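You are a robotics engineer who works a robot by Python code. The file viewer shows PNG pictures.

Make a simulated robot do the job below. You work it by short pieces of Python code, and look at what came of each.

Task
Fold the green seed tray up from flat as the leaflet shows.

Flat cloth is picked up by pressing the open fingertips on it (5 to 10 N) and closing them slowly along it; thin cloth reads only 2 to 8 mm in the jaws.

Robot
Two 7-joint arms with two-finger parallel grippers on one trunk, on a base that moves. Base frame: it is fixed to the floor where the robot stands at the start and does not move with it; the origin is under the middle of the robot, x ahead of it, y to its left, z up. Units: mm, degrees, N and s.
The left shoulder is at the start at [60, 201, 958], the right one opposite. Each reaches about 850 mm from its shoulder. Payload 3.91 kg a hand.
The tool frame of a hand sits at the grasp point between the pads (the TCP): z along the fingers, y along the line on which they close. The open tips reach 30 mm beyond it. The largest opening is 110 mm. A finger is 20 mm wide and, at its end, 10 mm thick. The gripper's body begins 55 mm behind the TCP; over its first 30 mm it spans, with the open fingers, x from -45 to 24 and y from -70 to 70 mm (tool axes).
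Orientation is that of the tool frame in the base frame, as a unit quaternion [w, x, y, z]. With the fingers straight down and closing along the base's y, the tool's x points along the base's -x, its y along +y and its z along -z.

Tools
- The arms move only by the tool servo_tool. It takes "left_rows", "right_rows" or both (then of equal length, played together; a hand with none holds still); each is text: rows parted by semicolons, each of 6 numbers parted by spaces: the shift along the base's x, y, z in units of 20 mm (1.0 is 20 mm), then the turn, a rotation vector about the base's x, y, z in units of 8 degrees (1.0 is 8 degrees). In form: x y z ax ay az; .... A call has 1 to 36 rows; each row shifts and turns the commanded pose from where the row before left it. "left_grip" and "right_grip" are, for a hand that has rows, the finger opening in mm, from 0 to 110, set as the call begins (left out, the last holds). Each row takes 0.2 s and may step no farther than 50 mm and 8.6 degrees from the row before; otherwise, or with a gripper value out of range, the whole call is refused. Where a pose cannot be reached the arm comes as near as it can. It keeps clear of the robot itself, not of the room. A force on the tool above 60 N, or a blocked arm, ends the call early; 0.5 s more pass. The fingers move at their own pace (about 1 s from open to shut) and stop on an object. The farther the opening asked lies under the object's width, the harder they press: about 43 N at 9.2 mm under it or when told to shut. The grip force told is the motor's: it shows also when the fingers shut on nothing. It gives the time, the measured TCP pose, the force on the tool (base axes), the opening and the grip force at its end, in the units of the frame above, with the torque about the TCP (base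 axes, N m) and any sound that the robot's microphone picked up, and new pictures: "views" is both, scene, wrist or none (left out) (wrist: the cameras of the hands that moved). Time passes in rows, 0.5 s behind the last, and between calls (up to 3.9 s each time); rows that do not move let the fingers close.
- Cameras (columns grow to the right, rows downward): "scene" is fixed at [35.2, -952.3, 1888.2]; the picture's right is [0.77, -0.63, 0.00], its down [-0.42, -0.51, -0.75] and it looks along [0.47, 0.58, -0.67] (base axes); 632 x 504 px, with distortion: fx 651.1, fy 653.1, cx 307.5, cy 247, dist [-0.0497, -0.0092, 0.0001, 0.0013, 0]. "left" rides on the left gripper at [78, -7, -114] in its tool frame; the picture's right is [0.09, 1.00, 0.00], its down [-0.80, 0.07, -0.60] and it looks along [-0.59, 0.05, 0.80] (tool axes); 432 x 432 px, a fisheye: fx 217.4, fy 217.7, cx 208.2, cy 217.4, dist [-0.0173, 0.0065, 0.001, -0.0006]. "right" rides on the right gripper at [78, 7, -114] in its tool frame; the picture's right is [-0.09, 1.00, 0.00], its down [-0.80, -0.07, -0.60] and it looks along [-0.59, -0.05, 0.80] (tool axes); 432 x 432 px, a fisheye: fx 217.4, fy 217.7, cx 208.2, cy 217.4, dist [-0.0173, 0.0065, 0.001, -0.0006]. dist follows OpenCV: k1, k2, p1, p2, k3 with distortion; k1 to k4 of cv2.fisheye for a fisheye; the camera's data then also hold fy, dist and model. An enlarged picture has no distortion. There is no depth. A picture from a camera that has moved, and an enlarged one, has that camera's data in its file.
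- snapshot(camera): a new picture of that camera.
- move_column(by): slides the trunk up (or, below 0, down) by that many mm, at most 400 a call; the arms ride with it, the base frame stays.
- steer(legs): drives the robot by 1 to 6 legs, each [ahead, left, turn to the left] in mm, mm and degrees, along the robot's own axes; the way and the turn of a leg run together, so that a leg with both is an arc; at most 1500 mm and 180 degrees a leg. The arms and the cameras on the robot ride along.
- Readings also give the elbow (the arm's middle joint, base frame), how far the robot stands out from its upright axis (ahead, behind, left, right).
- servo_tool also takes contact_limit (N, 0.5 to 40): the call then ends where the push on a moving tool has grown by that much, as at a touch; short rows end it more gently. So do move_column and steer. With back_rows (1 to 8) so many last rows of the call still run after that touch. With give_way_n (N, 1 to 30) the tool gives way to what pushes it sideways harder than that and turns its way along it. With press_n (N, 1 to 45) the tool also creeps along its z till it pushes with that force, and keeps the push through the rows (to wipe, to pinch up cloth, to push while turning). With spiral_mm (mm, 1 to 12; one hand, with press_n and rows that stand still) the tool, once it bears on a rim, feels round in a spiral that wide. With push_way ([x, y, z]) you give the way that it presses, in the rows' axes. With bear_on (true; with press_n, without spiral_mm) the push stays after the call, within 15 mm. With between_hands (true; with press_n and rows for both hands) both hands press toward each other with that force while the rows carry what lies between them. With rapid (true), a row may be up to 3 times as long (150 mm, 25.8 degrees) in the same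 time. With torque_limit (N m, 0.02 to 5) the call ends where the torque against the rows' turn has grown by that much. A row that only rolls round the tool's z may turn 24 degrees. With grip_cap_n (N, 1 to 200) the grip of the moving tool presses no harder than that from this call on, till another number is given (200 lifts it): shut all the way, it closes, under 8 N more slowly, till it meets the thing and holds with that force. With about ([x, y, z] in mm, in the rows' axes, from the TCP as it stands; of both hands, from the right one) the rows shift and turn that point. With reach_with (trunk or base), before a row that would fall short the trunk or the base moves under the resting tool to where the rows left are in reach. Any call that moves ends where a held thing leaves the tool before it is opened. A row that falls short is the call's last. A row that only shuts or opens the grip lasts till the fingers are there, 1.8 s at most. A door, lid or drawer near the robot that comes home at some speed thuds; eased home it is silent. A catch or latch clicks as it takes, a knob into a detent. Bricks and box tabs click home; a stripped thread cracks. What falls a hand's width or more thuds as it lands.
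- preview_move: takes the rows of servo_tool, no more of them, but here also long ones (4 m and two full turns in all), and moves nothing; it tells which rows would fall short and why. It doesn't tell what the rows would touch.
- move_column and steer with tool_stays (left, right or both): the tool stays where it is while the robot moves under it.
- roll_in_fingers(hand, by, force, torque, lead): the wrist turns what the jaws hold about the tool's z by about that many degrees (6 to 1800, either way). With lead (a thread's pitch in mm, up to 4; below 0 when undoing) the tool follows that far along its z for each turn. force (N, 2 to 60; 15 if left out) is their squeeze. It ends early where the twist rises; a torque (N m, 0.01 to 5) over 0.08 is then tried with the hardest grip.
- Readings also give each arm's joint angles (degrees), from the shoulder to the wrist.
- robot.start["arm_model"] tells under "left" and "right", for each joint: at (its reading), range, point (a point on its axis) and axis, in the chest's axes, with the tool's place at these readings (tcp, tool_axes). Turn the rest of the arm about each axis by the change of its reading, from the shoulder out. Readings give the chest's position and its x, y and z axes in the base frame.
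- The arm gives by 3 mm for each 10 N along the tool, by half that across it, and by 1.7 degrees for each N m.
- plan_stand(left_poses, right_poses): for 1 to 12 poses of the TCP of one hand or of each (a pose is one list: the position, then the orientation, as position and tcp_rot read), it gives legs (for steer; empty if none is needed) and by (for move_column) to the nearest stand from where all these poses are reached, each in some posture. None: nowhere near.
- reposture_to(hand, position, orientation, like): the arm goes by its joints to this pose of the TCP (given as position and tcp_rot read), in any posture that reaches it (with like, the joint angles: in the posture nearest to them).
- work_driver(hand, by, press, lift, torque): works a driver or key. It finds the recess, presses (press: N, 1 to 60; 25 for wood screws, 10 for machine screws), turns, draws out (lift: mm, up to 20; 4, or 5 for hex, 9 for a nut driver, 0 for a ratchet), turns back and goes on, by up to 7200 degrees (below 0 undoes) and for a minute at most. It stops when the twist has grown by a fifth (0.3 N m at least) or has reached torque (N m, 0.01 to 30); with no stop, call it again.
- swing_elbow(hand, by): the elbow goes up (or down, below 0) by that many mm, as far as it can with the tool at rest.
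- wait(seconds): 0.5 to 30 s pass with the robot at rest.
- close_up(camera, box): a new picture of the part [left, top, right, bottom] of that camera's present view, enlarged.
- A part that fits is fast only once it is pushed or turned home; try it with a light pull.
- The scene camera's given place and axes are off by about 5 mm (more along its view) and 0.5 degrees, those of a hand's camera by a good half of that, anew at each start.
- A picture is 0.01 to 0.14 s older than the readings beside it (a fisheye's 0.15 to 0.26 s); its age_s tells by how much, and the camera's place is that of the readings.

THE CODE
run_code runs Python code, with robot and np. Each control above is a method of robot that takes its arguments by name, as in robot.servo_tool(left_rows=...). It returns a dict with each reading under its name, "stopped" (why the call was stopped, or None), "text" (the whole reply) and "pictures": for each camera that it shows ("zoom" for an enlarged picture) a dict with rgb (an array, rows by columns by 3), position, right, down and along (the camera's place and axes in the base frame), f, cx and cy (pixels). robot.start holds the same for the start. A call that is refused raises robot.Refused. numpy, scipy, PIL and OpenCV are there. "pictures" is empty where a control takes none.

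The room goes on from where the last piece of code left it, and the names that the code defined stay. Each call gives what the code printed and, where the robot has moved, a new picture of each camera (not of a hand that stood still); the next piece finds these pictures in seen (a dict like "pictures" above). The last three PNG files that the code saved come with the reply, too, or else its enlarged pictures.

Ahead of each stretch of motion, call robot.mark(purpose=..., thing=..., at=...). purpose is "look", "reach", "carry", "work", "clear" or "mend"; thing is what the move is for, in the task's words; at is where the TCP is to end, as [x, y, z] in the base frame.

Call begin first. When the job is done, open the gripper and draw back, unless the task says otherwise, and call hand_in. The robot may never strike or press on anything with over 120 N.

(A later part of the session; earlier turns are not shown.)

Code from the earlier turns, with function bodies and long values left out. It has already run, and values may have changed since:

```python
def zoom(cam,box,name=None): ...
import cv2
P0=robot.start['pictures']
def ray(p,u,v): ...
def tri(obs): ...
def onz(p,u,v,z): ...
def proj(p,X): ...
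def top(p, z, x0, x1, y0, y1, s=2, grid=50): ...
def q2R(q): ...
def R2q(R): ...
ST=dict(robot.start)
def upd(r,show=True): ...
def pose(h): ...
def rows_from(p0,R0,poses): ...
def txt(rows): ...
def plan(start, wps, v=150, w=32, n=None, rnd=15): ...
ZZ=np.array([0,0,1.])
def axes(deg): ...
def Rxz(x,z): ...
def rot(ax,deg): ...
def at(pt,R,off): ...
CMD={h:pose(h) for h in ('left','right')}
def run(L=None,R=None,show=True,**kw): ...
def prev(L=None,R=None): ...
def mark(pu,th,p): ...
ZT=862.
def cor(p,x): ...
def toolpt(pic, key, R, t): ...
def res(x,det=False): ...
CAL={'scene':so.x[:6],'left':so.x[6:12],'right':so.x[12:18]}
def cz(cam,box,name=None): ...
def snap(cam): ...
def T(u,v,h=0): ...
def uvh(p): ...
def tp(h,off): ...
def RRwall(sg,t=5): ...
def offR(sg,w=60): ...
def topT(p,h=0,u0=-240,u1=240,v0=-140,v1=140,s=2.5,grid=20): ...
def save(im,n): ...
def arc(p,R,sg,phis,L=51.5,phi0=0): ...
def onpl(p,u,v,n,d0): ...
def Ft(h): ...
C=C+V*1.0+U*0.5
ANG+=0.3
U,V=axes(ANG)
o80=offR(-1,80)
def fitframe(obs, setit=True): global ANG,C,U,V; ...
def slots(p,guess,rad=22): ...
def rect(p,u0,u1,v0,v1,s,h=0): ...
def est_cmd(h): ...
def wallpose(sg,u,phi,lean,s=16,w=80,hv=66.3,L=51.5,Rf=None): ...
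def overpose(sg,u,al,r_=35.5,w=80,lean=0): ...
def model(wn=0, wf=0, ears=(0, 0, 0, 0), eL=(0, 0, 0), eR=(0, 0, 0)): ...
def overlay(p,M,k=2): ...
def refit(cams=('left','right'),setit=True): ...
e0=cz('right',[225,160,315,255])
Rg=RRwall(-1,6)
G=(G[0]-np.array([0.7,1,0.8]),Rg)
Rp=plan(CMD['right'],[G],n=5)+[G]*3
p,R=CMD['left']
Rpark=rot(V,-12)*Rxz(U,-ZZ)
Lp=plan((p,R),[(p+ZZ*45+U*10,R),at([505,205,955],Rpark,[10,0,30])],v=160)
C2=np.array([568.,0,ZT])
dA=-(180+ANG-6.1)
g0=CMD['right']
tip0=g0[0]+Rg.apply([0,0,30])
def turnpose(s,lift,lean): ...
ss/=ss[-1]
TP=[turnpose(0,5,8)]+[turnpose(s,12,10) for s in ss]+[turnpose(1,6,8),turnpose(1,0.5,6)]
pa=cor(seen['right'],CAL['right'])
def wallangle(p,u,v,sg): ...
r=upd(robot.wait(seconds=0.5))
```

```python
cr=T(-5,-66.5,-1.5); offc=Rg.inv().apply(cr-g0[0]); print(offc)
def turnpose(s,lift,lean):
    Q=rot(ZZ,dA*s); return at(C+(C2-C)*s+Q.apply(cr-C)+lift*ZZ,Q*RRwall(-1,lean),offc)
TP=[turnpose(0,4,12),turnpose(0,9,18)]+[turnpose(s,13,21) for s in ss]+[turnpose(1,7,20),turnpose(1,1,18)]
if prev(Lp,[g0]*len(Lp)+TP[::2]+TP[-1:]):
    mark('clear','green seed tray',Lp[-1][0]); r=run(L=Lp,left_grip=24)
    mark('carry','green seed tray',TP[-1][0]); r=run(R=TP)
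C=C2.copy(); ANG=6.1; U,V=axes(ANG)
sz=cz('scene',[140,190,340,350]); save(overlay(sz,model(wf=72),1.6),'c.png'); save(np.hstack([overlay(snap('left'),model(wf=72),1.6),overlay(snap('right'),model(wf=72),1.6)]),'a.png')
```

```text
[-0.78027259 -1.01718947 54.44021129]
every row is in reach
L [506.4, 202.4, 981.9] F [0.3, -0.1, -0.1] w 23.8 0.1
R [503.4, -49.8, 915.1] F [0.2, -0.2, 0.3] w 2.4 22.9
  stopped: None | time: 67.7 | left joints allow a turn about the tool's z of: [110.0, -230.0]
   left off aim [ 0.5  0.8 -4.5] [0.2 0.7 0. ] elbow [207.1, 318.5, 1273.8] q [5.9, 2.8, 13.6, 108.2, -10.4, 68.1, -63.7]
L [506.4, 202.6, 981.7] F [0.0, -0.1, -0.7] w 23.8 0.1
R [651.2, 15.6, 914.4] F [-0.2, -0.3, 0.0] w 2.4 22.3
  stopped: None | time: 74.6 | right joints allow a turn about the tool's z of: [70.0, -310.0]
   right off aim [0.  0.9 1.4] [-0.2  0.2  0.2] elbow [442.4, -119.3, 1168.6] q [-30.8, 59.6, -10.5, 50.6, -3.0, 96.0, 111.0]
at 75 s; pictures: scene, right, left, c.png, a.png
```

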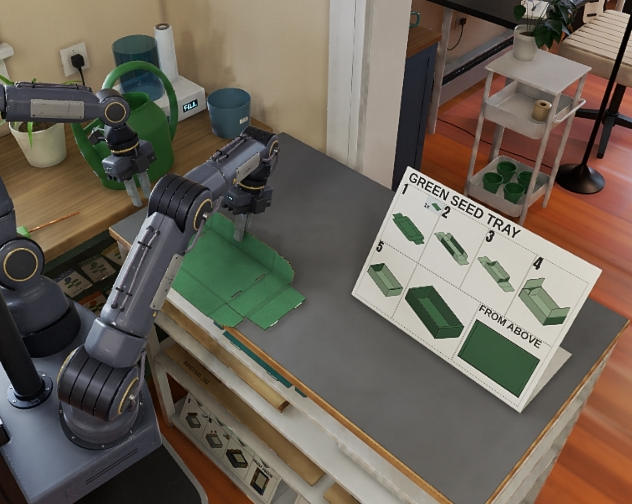

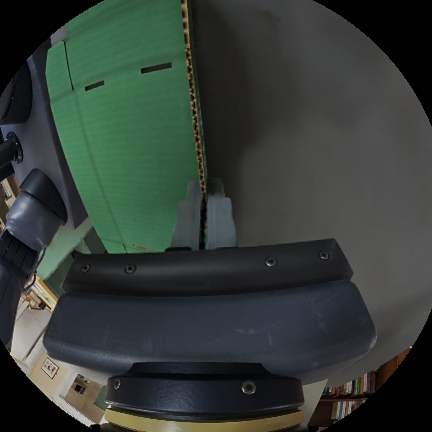

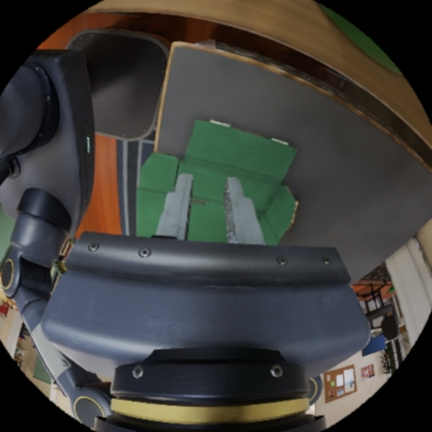

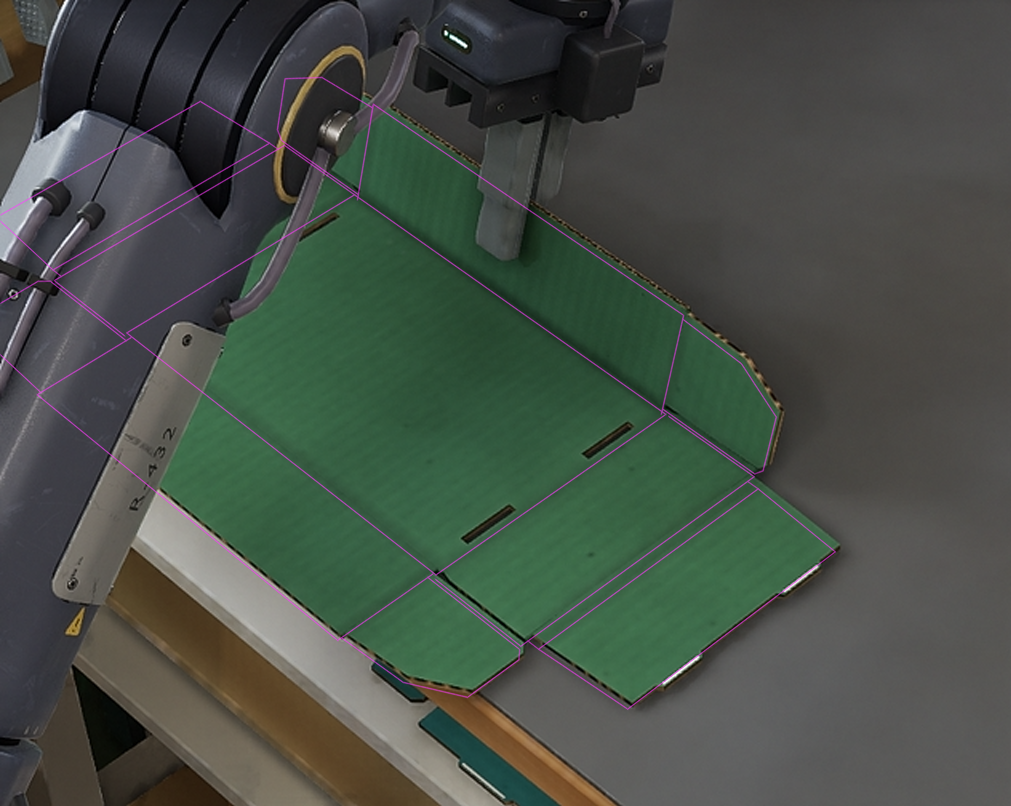

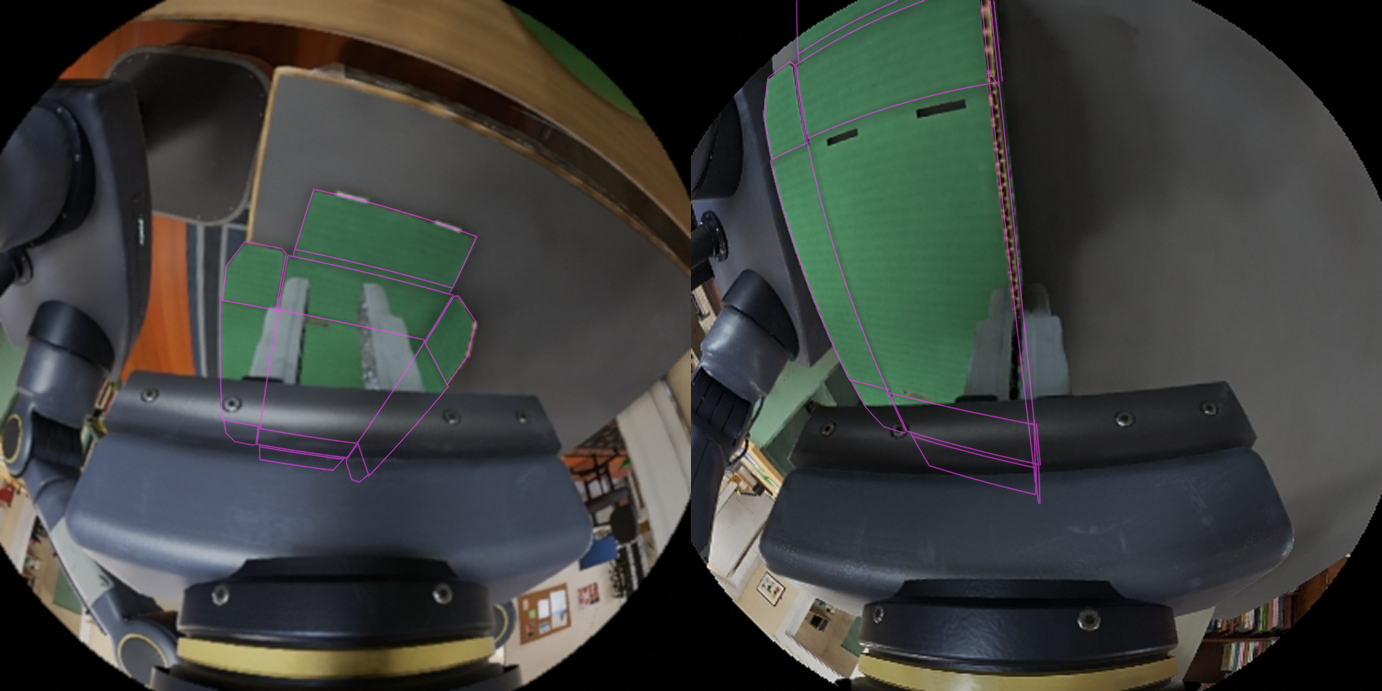

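```python
CMD['left']=pose('left')
p,R=CMD['right']; Rw=RRwall(-1,25)
Rv=Rxz(-U,-ZZ)
Rp=[(p-ZZ,R)]*3+plan((p-ZZ,R),[at(T(3,82,72),rot(ZZ,-160)*RRwall(-1,8),[0,0,30]),at(T(-10,0,72),rot(ZZ,-85)*Rv,[0,0,30]),at(T(-12,-128,10),Rw,o80),at(T(-12,-124,-9),Rw,o80),at(T(-12,-113.5,-20),Rw,o80)],v=90,w=41,rnd=5)
RLh=rot(V,-25)*Rxz(U,-ZZ)
Lq=plan(CMD['left'],[at(T(70,2,35),RLh,[10,0,30]),at(T(47,2,0),RLh,[10,0,30])],v=110)
Lp=[CMD['left']]*(len(Rp)-len(Lq))+Lq
print(len(Rp),len(Lq))
if len(Rp)<=36 and prev(Lp,Rp):
    mark('reach','second long wall of the green seed tray',Rp[-1][0])
    r=run(Lp,Rp,right_grip=80,left_grip=20)
    r=run(L=[CMD['left']]*4,press_n=22,push_way=[0,0,-1],bear_on=True,show=False)
    refit(); print(tp('left',[10,0,30]),Ft('left'),tp('right',o80),Ft('right'))
    save(np.hstack([overlay(snap('left'),model(wf=72),1.6),overlay(snap('right'),model(wf=72),1.6)]),'a.png')
```

```text
29 10
every row is in reach
L [563.4, 50.1, 894.2] F [0.5, 1.3, 2.3] w 19.8 0.1
R [479.2, -22.0, 887.6] F [0.3, 0.1, 0.6] w 80.2 0.0
  stopped: None | time: 80.9 | left joints allow a turn about the tool's z of: [160.0, -290.0] | right joints allow a turn about the tool's z of: [250.0, -170.0]
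   left off aim [-1.2 -0.4  0.8] [-0.3 -0.2  0.2] elbow [341.6, 302.6, 1241.6] q [-1.7, 26.5, 18.2, 107.2, -6.2, 43.3, -62.1]
   right off aim [-0.7 -0.5  1.5] [ 0.   0.1 -0.2] elbow [294.9, -249.5, 1273.3] q [-30.3, 21.3, 16.6, 127.5, -58.9, 42.2, -6.3]
[(array([99.9, 35.1]), (102, 35)), (array([100.2, -33.3]), (102, -35)), (array([-105. ,   35.4]), (-102, 35)), (array([-104.9,  -34.1]), (-102, -35))]
frame [569.   -2.3   6. ] res 0.8
[48.7  0.1  0.3] [ 2.9 -4.7 21.8] [ -10.4 -115.3  -18.6] [-0.4  0.1  0.4]
at 82 s; pictures: scene, right, left, a.png
```

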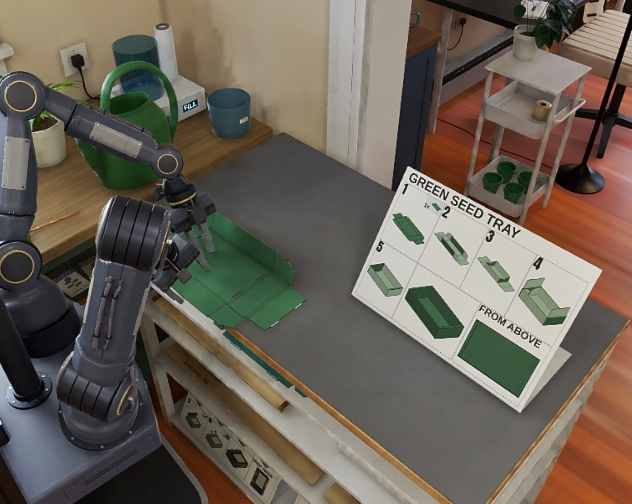

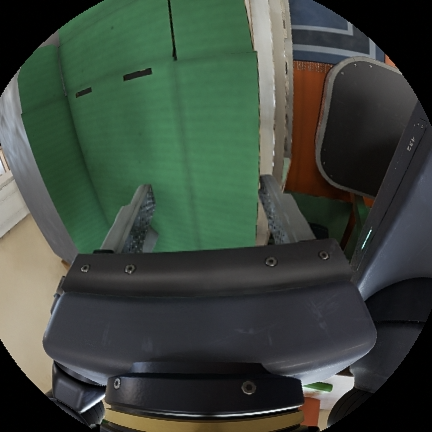

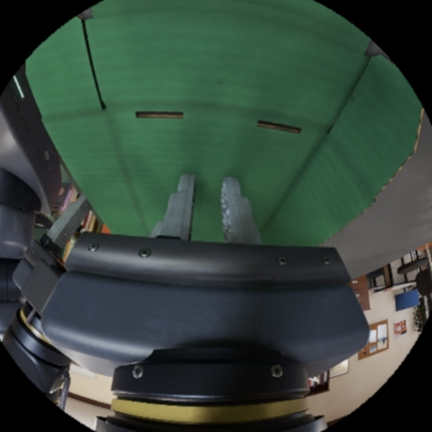

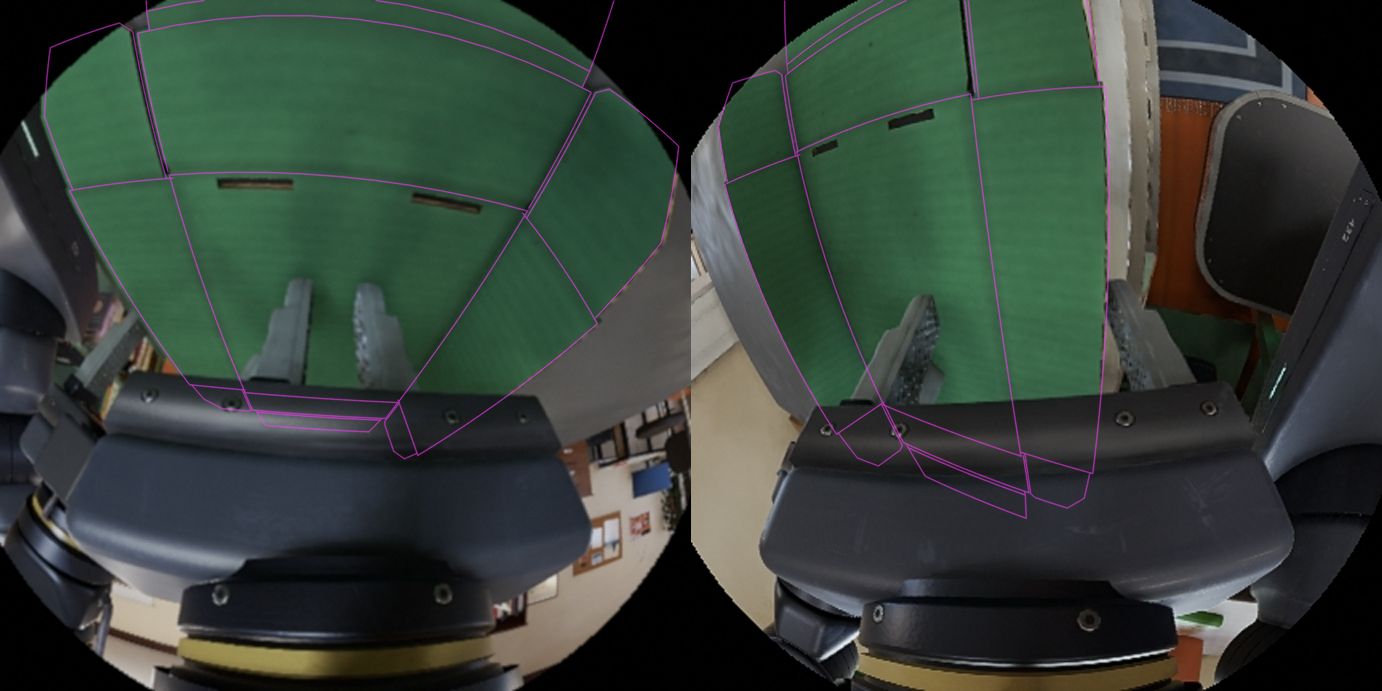

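```python
r=run(L=[CMD['left']]*2,left_grip=12,press_n=22,push_way=[0,0,-1],bear_on=True,show=False)
CMD['right']=pose('right')
A=[wallpose(-1,-10,f,np.interp(f,[30,90],[25,0]),s=17) for f in (0,3,8,14,21,28,36,45,54,63,72,81,90)]+[overpose(-1,-10,a_,r_=38) for a_ in (12,24,36,47,56,62,65)]
A+=[A[-1]]*5
mark('work','second long wall of the green seed tray',A[-1][0])
if prev(None,A):
    r=run(R=A,show=False); print(tp('right',o80),Ft('right'),Ft('left'),r['stopped'])
    pa=snap('right')
    A=[overpose(-1,-10,a_,r_=38) for a_ in (58,44,28,10)]+[at(T(-12,-73,42),RRwall(-1,0),o80),at(T(-20,-84,50),RRwall(-1,0),o80),at(T(-35,-92,58),RRwall(-1,0),o80)]
    mark('clear','second long wall of the green seed tray',A[-1][0])
    r=run(R=A); print(tp('right',o80),Ft('right'),Ft('left'))
    refit()
    pb=snap('right')
    save(np.hstack([overlay(pa,model(wn=148,wf=72),1.6),overlay(pb,model(wn=72,wf=72),1.6)]),'a.png'); save(overlay(snap('left'),model(wn=72,wf=72)),'b.png'); save(overlay(cz('scene',[150,200,330,345]),model(wn=72,wf=72),1.6),'c.png')
```

```text
every row is in reach
[ -7.8 -35.   21.1] [-1.  -8.3  9.8] [-0.8  1.4 22. ] None
L [563.8, 50.4, 893.2] F [-1.4, -0.5, 21.8] w 12.4 2.0
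R [523.6, -43.6, 950.0] F [-0.1, 0.1, -0.7] w 80.3 0.0
  stopped: None | time: 90.0 | right joints allow a turn about the tool's z of: [300.0, -160.0]
   right off aim [ 2.6 -1.   0. ] [0.3 0.2 0.1] elbow [329.8, -270.4, 1252.4] q [-15.5, 25.5, 22.8, 100.3, -26.7, 70.8, -46.5]
[-36.2 -89.6  58.1] [ 0.1 -0.1 -0.7] [-0.4 -1.4 21.8]
[(array([102.1,  35.2]), (102, 35)), (array([101.3, -32.6]), (102, -35)), (array([-102.2,   36.5]), (-102, 35)), (array([-103.3,  -32.1]), (-102, -35))]
frame [570.9  -2.7   6.3] res 1.2
at 90 s; pictures: scene, right, left, a.png, b.png, c.png
```

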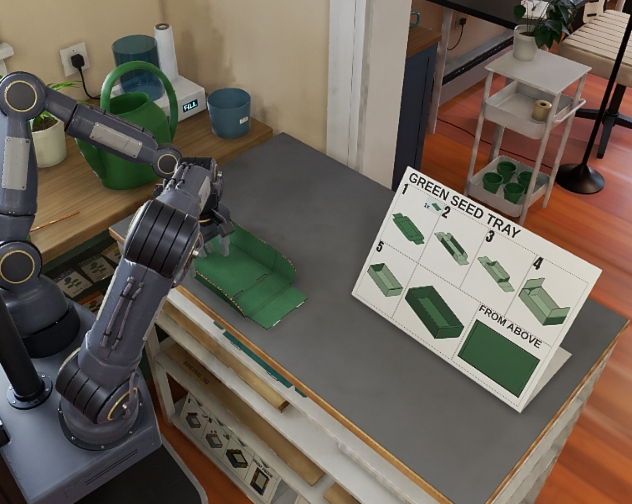

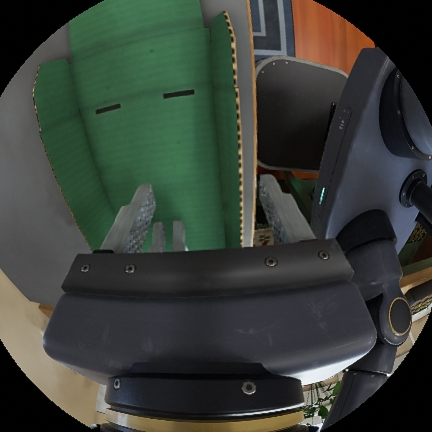

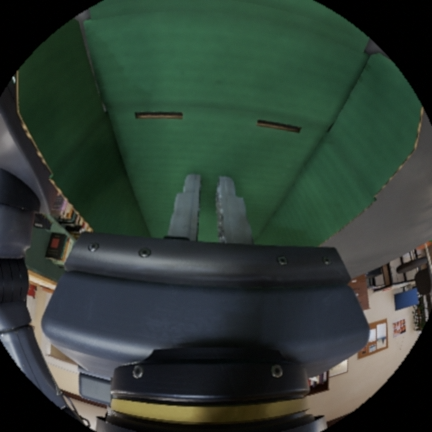

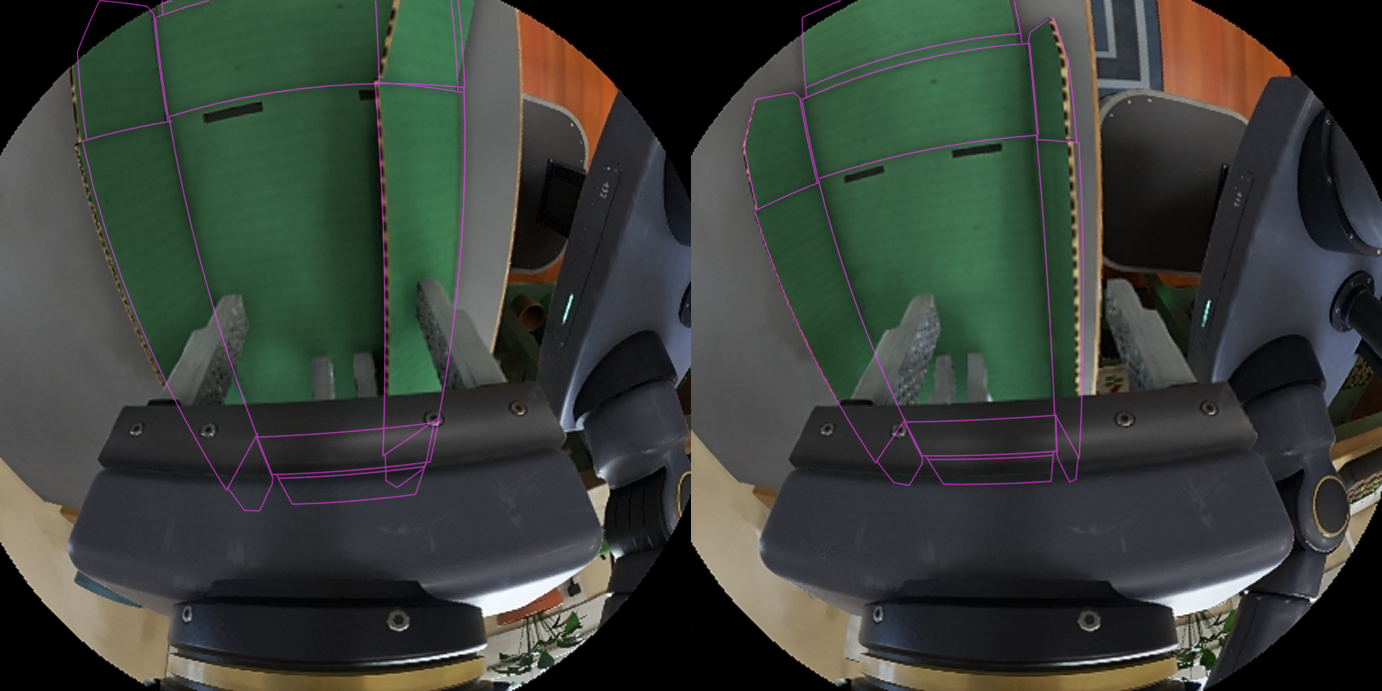

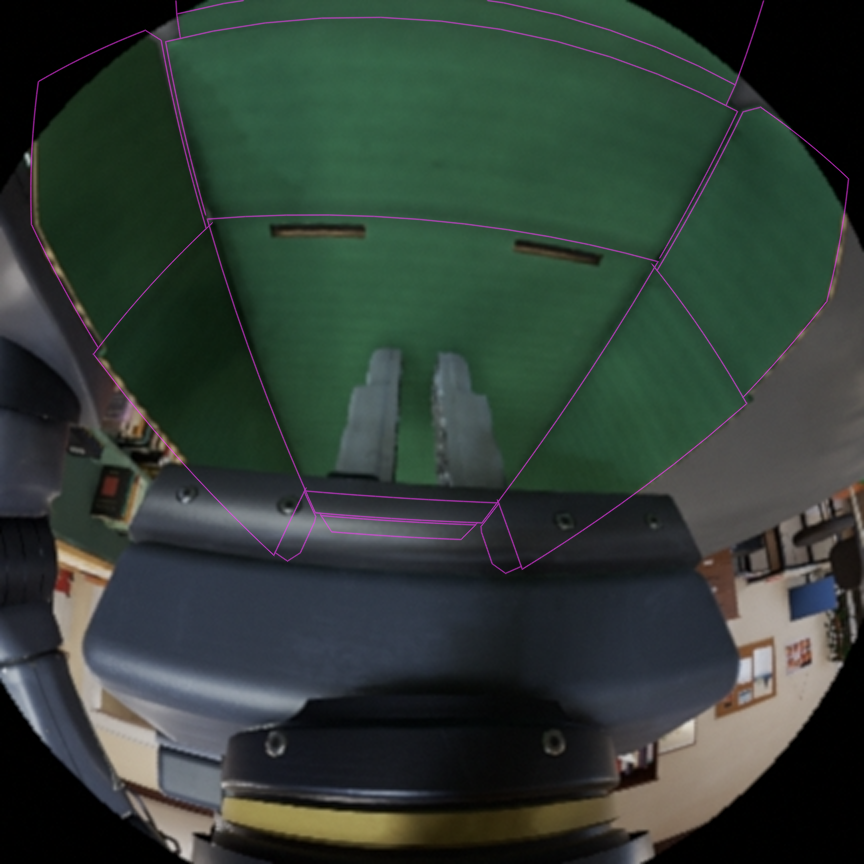

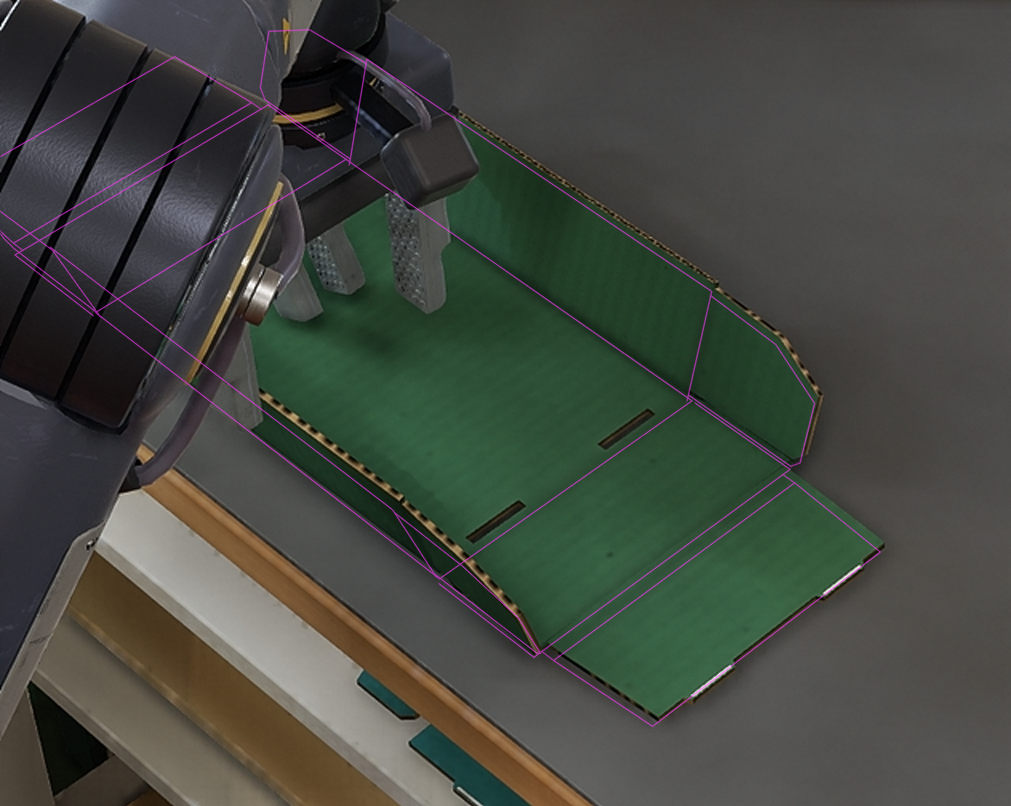

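```python
def Rside(su): return Rxz(su*U,-ZZ)     # camera outward, jaws across the tray
def earpose(su,sg,u,v,h,w=60):
    # u,v: place of the working pad's leading corner (magnitudes)
    return (T(su*(u+10),sg*(v-w/2),h+30),Rside(su))
SW=[(142,72),(138,52),(125,37),(106,30),(86,30)]
CMD['right']=pose('right')
A=plan(CMD['right'],[earpose(-1,-1,135,95,56),earpose(-1,-1,142,94,14)],v=110,rnd=8)
B=plan(A[-1],[earpose(-1,-1,u,v,14) for u,v in SW],v=55,rnd=6)
mark('work','near right ear of the green seed tray',B[-1][0])
if prev(None,A+B):
    r=run(R=A+B,right_grip=60,show=False); print(tp('right',[0,0,30]),Ft('right'),r['stopped'])
    pa=snap('right')
    A=plan(CMD['right'],[earpose(-1,1,128,34,22),earpose(-1,1,146,62,58),earpose(-1,1,146,96,58)],v=110,rnd=6)
    mark('reach','far right ear of the green seed tray',A[-1][0])
    r=run(R=A)
    save(np.hstack([overlay(pa,model(75,72,(0,122,0,0)),1.6),overlay(snap('right'),model(75,72,(0,72,0,0)),1.6)]),'a.png'); save(overlay(cz('scene',[150,200,330,345]),model(75,72,(0,72,0,0)),1.6),'c.png')
```

```text
every row is in reach
[-93.6  -2.5  14.5] [-0.5  0.9  0.1] None
L [563.8, 50.4, 893.2] F [-0.5, 0.4, 22.1] w 12.4 1.0
R [650.4, -149.3, 951.0] F [-0.6, -0.2, -0.1] w 60.1 0.2
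  stopped: None | time: 96.4 | right joints allow a turn about the tool's z of: [300.0, -110.0]
   right off aim [-3.2  1.2  1. ] [-0.1 -0.2  0.2] elbow [381.7, -289.0, 1223.8] q [-2.2, 33.9, 18.8, 79.0, -30.3, 77.1, -68.8]
at 96 s; pictures: scene, right, a.png, c.png
```

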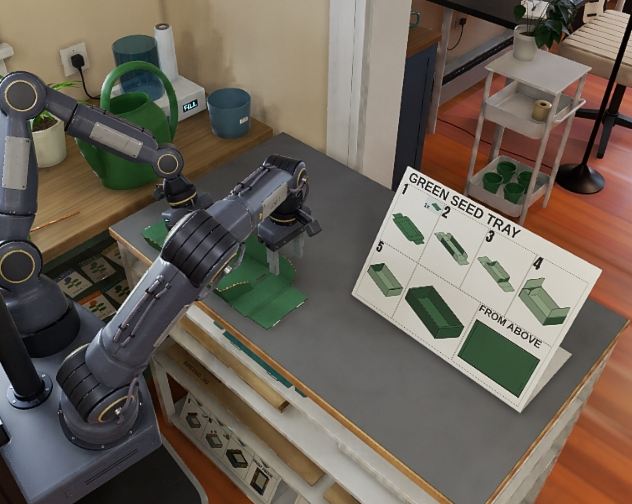

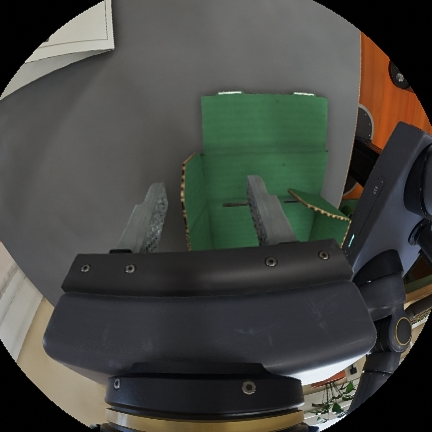

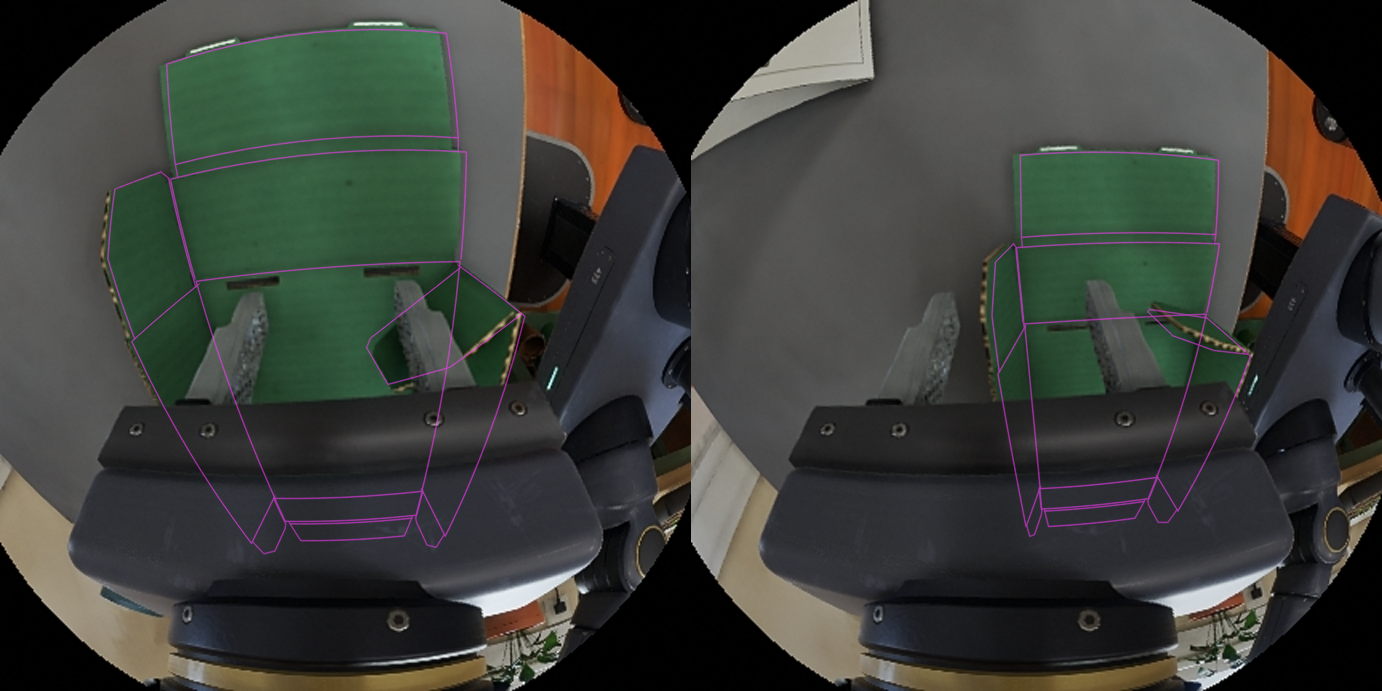

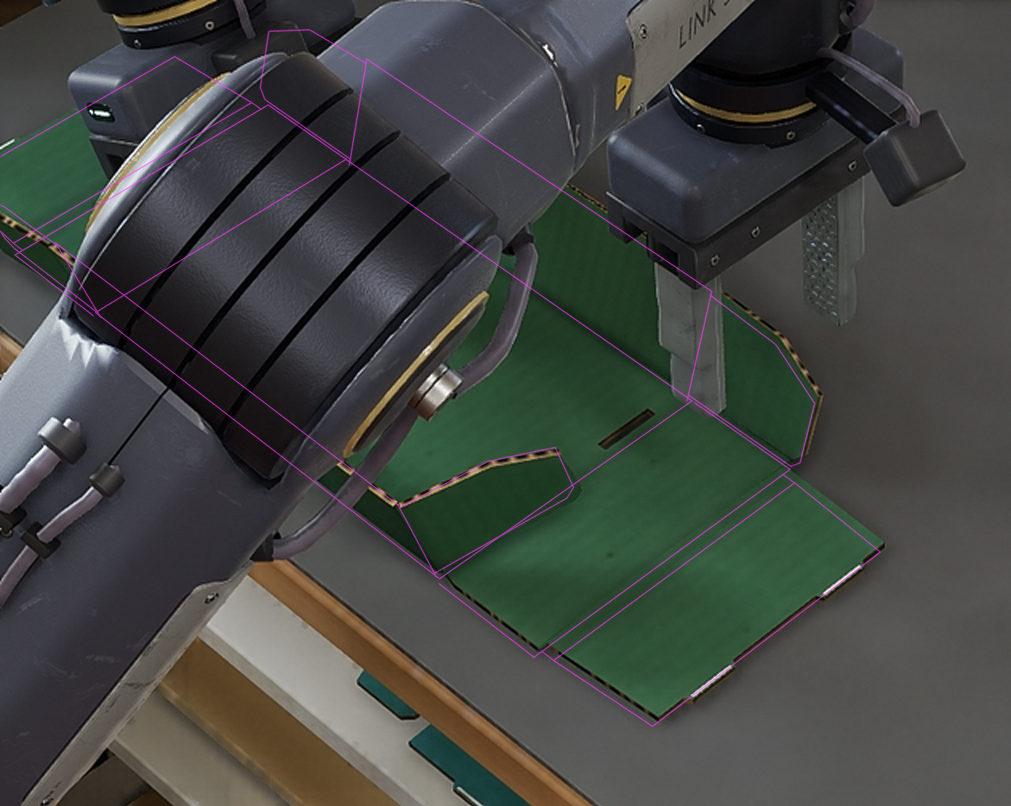

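```python
CMD['right']=(CMD['right'][0]+np.array([-2.7,1.5,0.7]),CMD['right'][1])
A=plan(CMD['right'],[earpose(-1,1,143,94,14)],v=90)
B=plan(A[-1],[earpose(-1,1,u,v,14) for u,v in [(143,72),(140,52),(130,37),(108,30),(84,30)]],v=55,rnd=6)
mark('work','far right ear of the green seed tray',B[-1][0])
if prev(None,A+B):
    r=run(R=A+B,show=False); print(tp('right',[0,0,30]),Ft('right'),r['stopped'])
    pa=snap('right')
    G=(T(-45,-66.5,22+30),Rside(-1))
    A=plan(CMD['right'],[earpose(-1,1,126,30,24),earpose(-1,1,126,22,68),(T(-60,-72,68+30),Rside(-1)),G],v=120,rnd=10)
    mark('reach','near long wall of the green seed tray',A[-1][0])
    r=run(R=A)
    save(np.hstack([overlay(pa,model(75,72,(0,122,0,122)),1.6),overlay(snap('right'),model(75,72,(0,72,0,72)),1.6)]),'a.png'); save(overlay(cz('scene',[150,200,330,345]),model(75,72,(0,72,0,72)),1.6),'c.png')
```

```text
every row is in reach
[-95.4   0.9  13. ] [-1.4  0.3 -0.5] None
L [563.8, 50.4, 893.2] F [-0.3, 0.5, 23.4] w 12.4 1.5
R [509.9, -55.0, 911.7] F [0.7, 0.1, 0.1] w 60.1 0.0
  stopped: None | time: 102.9 | right joints allow a turn about the tool's z of: [300.0, -160.0]
   right off aim [ 0.2 -0.3 -2.3] [-0.1 -0.3  0.2] elbow [333.6, -271.7, 1254.7] q [-13.6, 25.8, 22.2, 107.6, -29.4, 63.5, -45.0]
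at 103 s; pictures: scene, right, a.png, c.png
```

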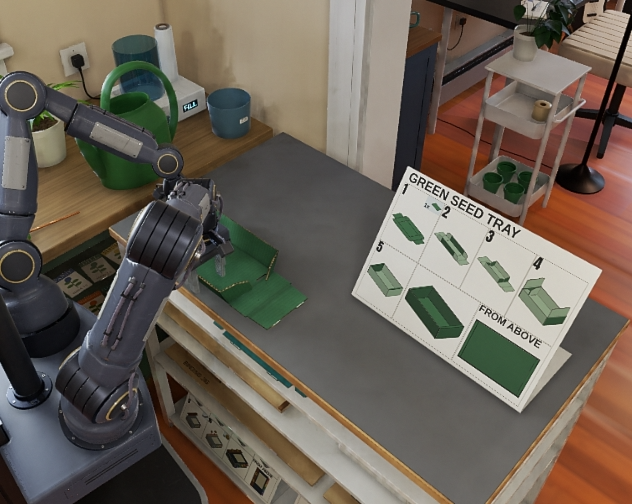

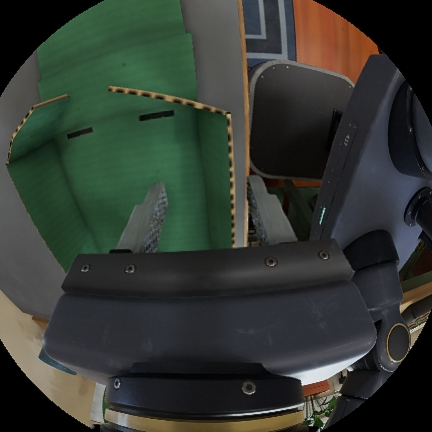

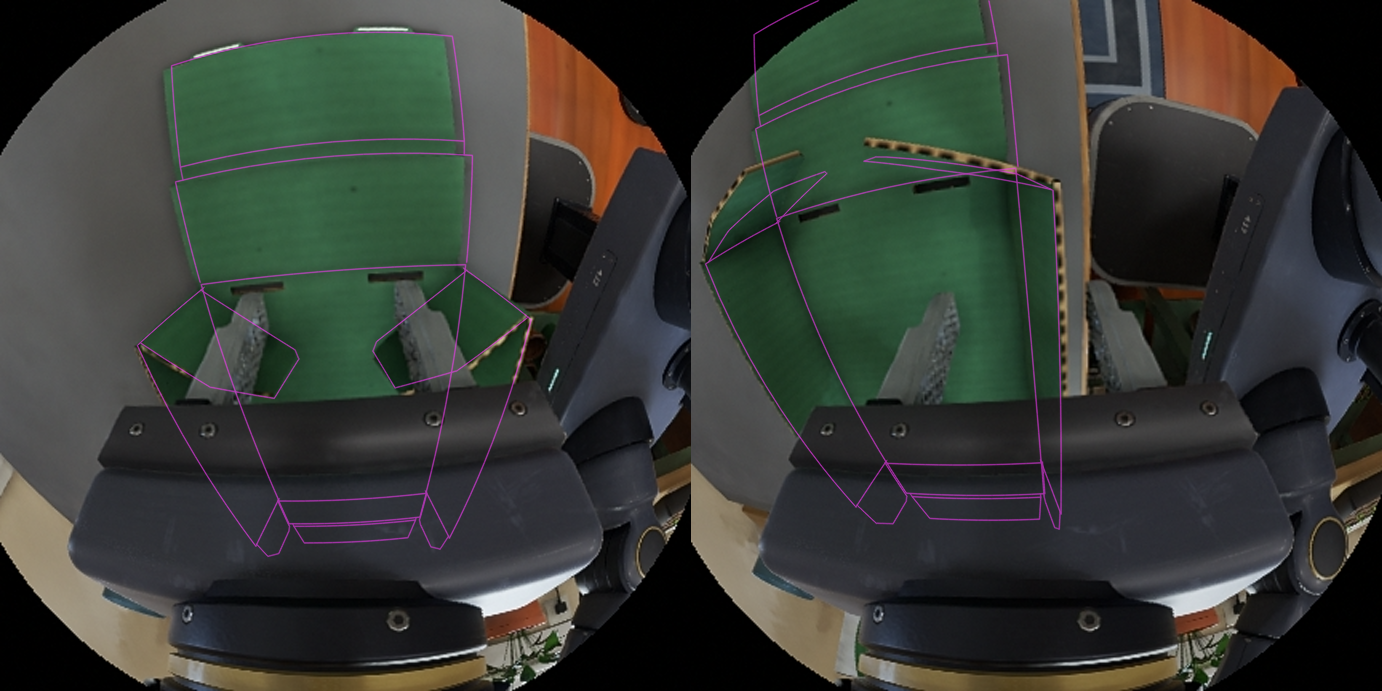

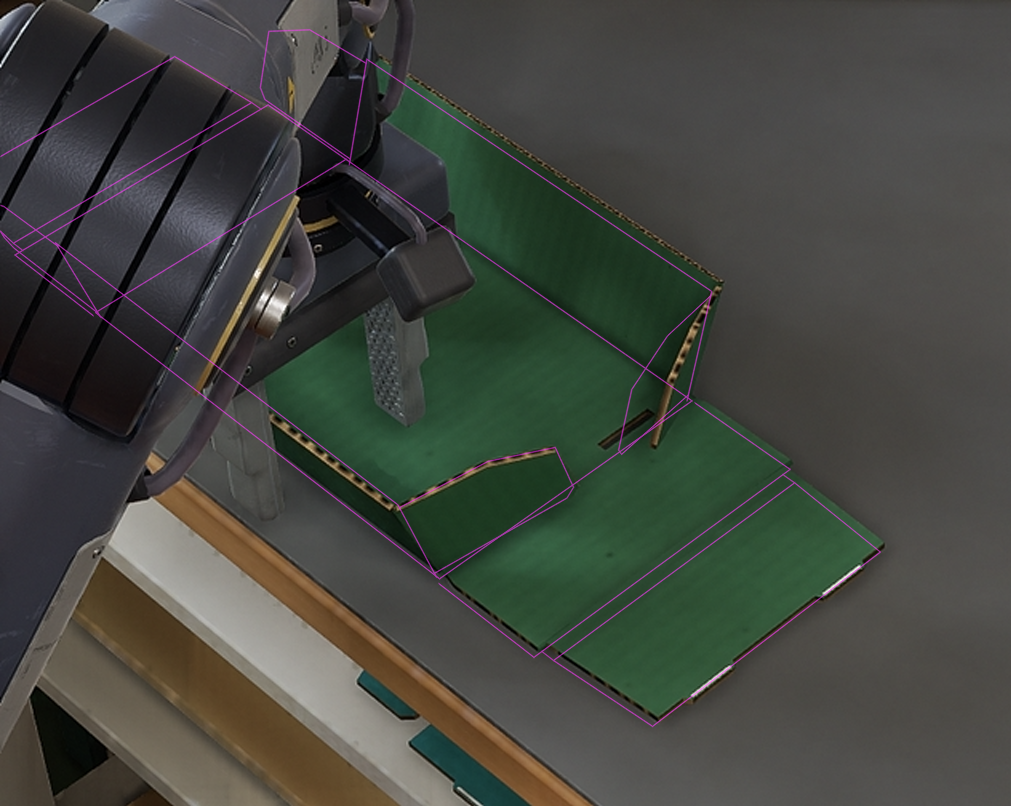

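```python
r=run(R=[CMD['right']],right_grip=0,grip_cap_n=200); print(Ft('right'))
if ST['right_gripper_width']>4: r=upd(robot.wait(seconds=0.6))
CMD['left']=est_cmd('left'); p,R=CMD['left']
A=plan(CMD['left'],[(p+ZZ*40+U*15,rot(V,-17)*Rside(1)),earpose(1,-1,118,66,66),earpose(1,-1,138,82,58),earpose(1,-1,142,80,14)],v=110,rnd=8)
B=plan(A[-1],[earpose(1,-1,u,v,14) for u,v in [(142,66),(138,50),(125,36),(106,30),(88,30)]],v=55,rnd=6)
mark('work','near left ear of the green seed tray',B[-1][0])
if prev(A+B):
    r=run(L=A+B,left_grip=60); print(tp('left',[0,0,30]),Ft('left'),Ft('right'),r['stopped'])
    pa=snap('left')
    A=plan(CMD['left'],[earpose(1,1,130,34,22),earpose(1,1,146,62,60),earpose(1,1,146,96,58)],v=110,rnd=6)
    mark('reach','far left ear of the green seed tray',A[-1][0])
    r=run(L=A)
    save(np.hstack([overlay(pa,model(90,72,(125,69,0,62)),1.6),overlay(snap('left'),model(90,72,(72,69,0,62)),1.6)]),'a.png'); save(overlay(snap('right'),model(90,72,(72,69,0,62)),1.6),'c.png')
```

```text
L [563.8, 50.4, 893.2] F [0.3, 0.4, 22.4] w 12.4 1.6
R [510.2, -54.9, 911.8] F [-0.2, -0.2, 0.2] w 2.2 43.0
  stopped: None | time: 104.3 | right joints allow a turn about the tool's z of: [300.0, -160.0]
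   right off aim [ 0.5 -0.2 -2.2] [-0.1 -0.2  0.3] elbow [332.2, -274.6, 1259.3] q [-13.5, 25.8, 22.2, 107.5, -29.3, 63.6, -45.1]
[-0.2 -0.2  0.2]
every row is in reach
L [558.9, 94.3, 904.7] F [0.9, 0.3, 0.4] w 59.4 0.0
R [510.4, -55.2, 911.8] F [-1.0, -2.0, 0.2] w 1.9 42.7
  stopped: None | time: 109.0 | left joints allow a turn about the tool's z of: [160.0, -290.0]
   left off aim [-1.2 -0.4 -1.3] [ 0.3  0.3 -0.2] elbow [345.0, 264.1, 1248.2] q [-14.8, 27.8, 10.6, 101.1, -26.3, 63.4, -44.8]
[97.9 -1.4 12.7] [0.2 0.9 0.4] [-1.9 -1.2  0.2] None
L [619.1, 160.5, 947.3] F [-0.2, -0.1, 0.1] w 59.9 0.0
R [510.4, -54.9, 911.8] F [-0.2, 0.5, 2.6] w 1.9 42.7
  stopped: None | time: 111.1 | left joints allow a turn about the tool's z of: [120.0, -290.0]
   left off aim [-0.2  0.9 -2.7] [ 0.5  0.4 -0.2] elbow [348.1, 284.5, 1247.7] q [-7.6, 28.1, 9.2, 86.8, -25.0, 73.3, -58.8]
at 111 s; pictures: scene, right, left, a.png, c.png
```

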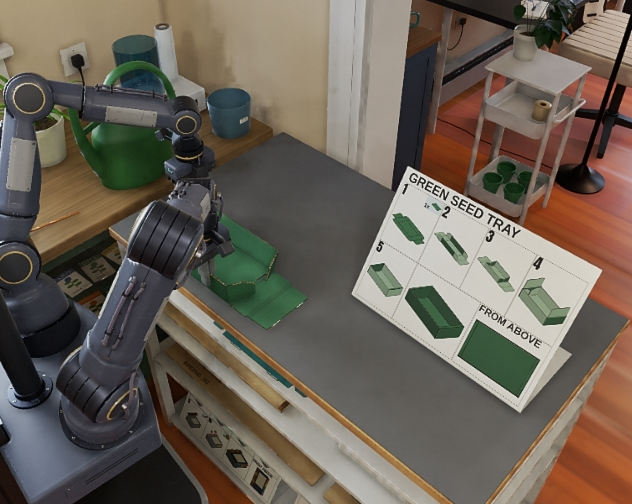

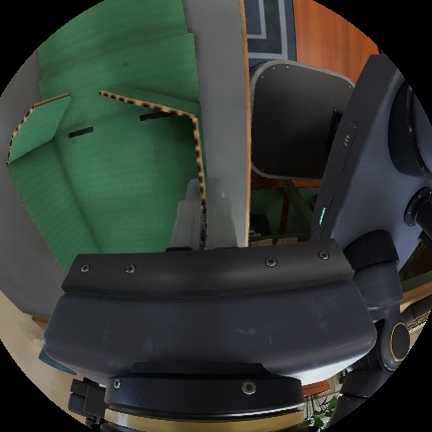

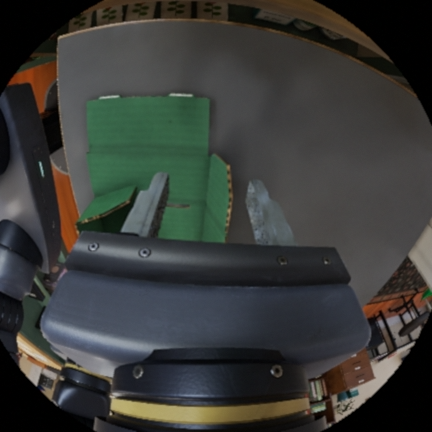

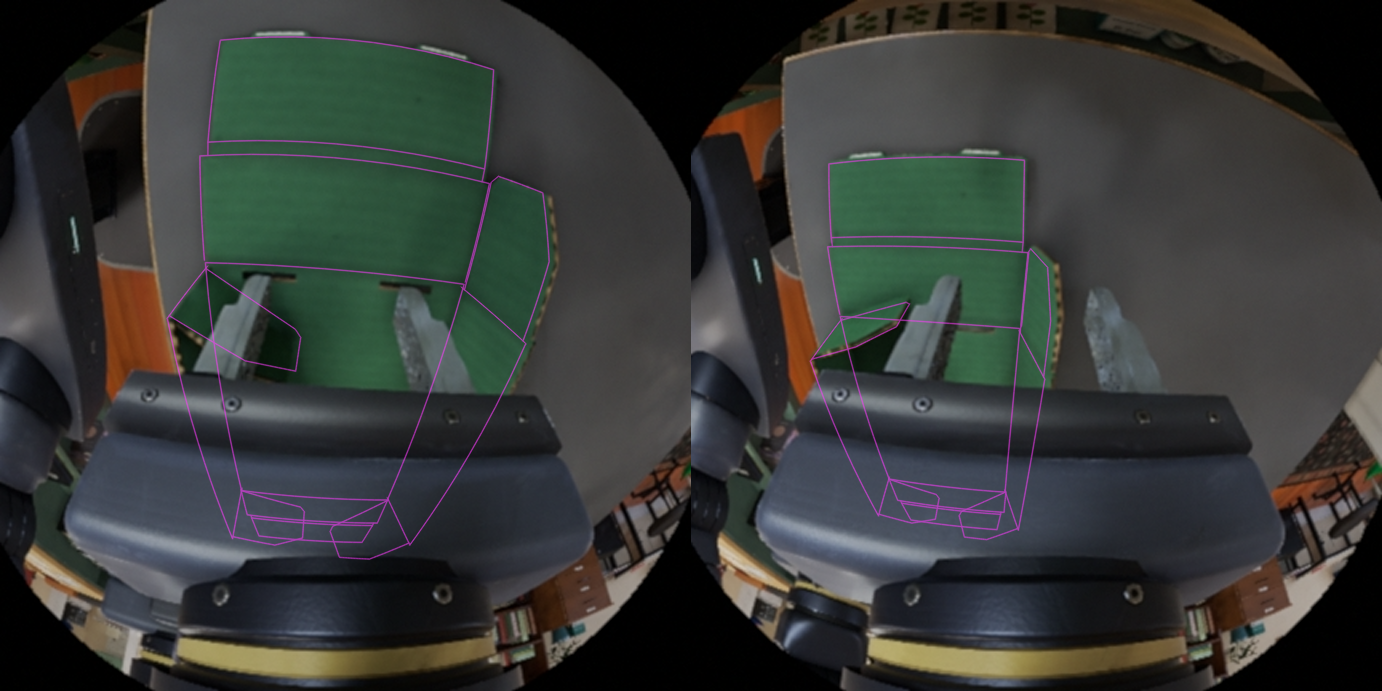

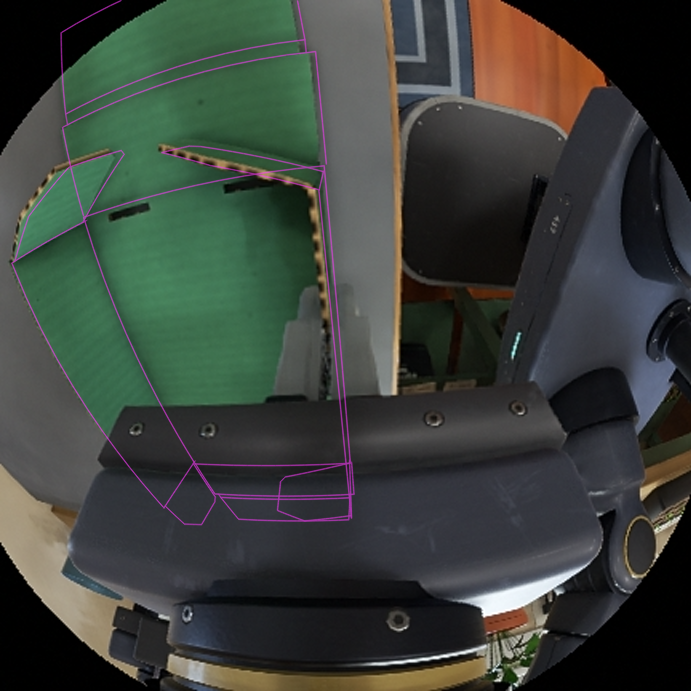

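```python
CMD['left']=(CMD['left'][0]+np.array([-0.7,0.2,-1.8]),CMD['left'][1])
A=plan(CMD['left'],[earpose(1,1,143,95,14)],v=90)
B=plan(A[-1],[earpose(1,1,u,v,14) for u,v in [(143,72),(140,52),(130,38),(108,34),(83,35)]],v=55,rnd=6)
mark('work','far left ear of the green seed tray',B[-1][0])
if prev(A+B):
    r=run(L=A+B); print(tp('left',[0,0,30]),Ft('left'),Ft('right'),r['stopped'])
sc=snap('scene')
for z in (820,860,900): print(z,[onz(sc,*uv,z).round(0)[:2] for uv in ((173,165),(160,182),(130,189),(98,175),(272,130),(165,178))])
print(tri([(cor(P0['left'],CAL['left']),376,227),(sc,73,110)]))
save(overlay(snap('left'),model(90,70,(125,69,130,62))),'a.png')
```

```text
every row is in reach
L [567.1, 92.1, 907.4] F [0.4, 2.6, 0.0] w 59.9 0.0
R [512.0, -54.3, 911.8] F [0.5, -3.0, 0.7] w 1.9 42.8
  stopped: None | time: 114.4 | left joints allow a turn about the tool's z of: [150.0, -290.0]
   left off aim [1.5 1.8 1.4] [0.5 0.4 0. ] elbow [347.6, 264.8, 1252.3] q [-15.0, 28.7, 10.5, 99.5, -26.4, 64.1, -45.0]
[94.9  6.5 15.4] [2.5 0.7 0. ] [-3.   0.2  0.7] None
820 [array([720., 453.]), array([651., 407.]), array([572., 432.]), array([535., 548.]), array([1045.,  417.]), array([671., 414.])]
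860 [array([694., 400.]), array([628., 356.]), array([552., 380.]), array([516., 491.]), array([1007.,  366.]), array([647., 363.])]
900 [array([669., 348.]), array([605., 305.]), array([532., 328.]), array([498., 435.]), array([969., 315.]), array([623., 312.])]
(array([ 492.8,  474.1, 1078.1]), [3.5, 3.5])
at 114 s; pictures: scene, left, a.png
```

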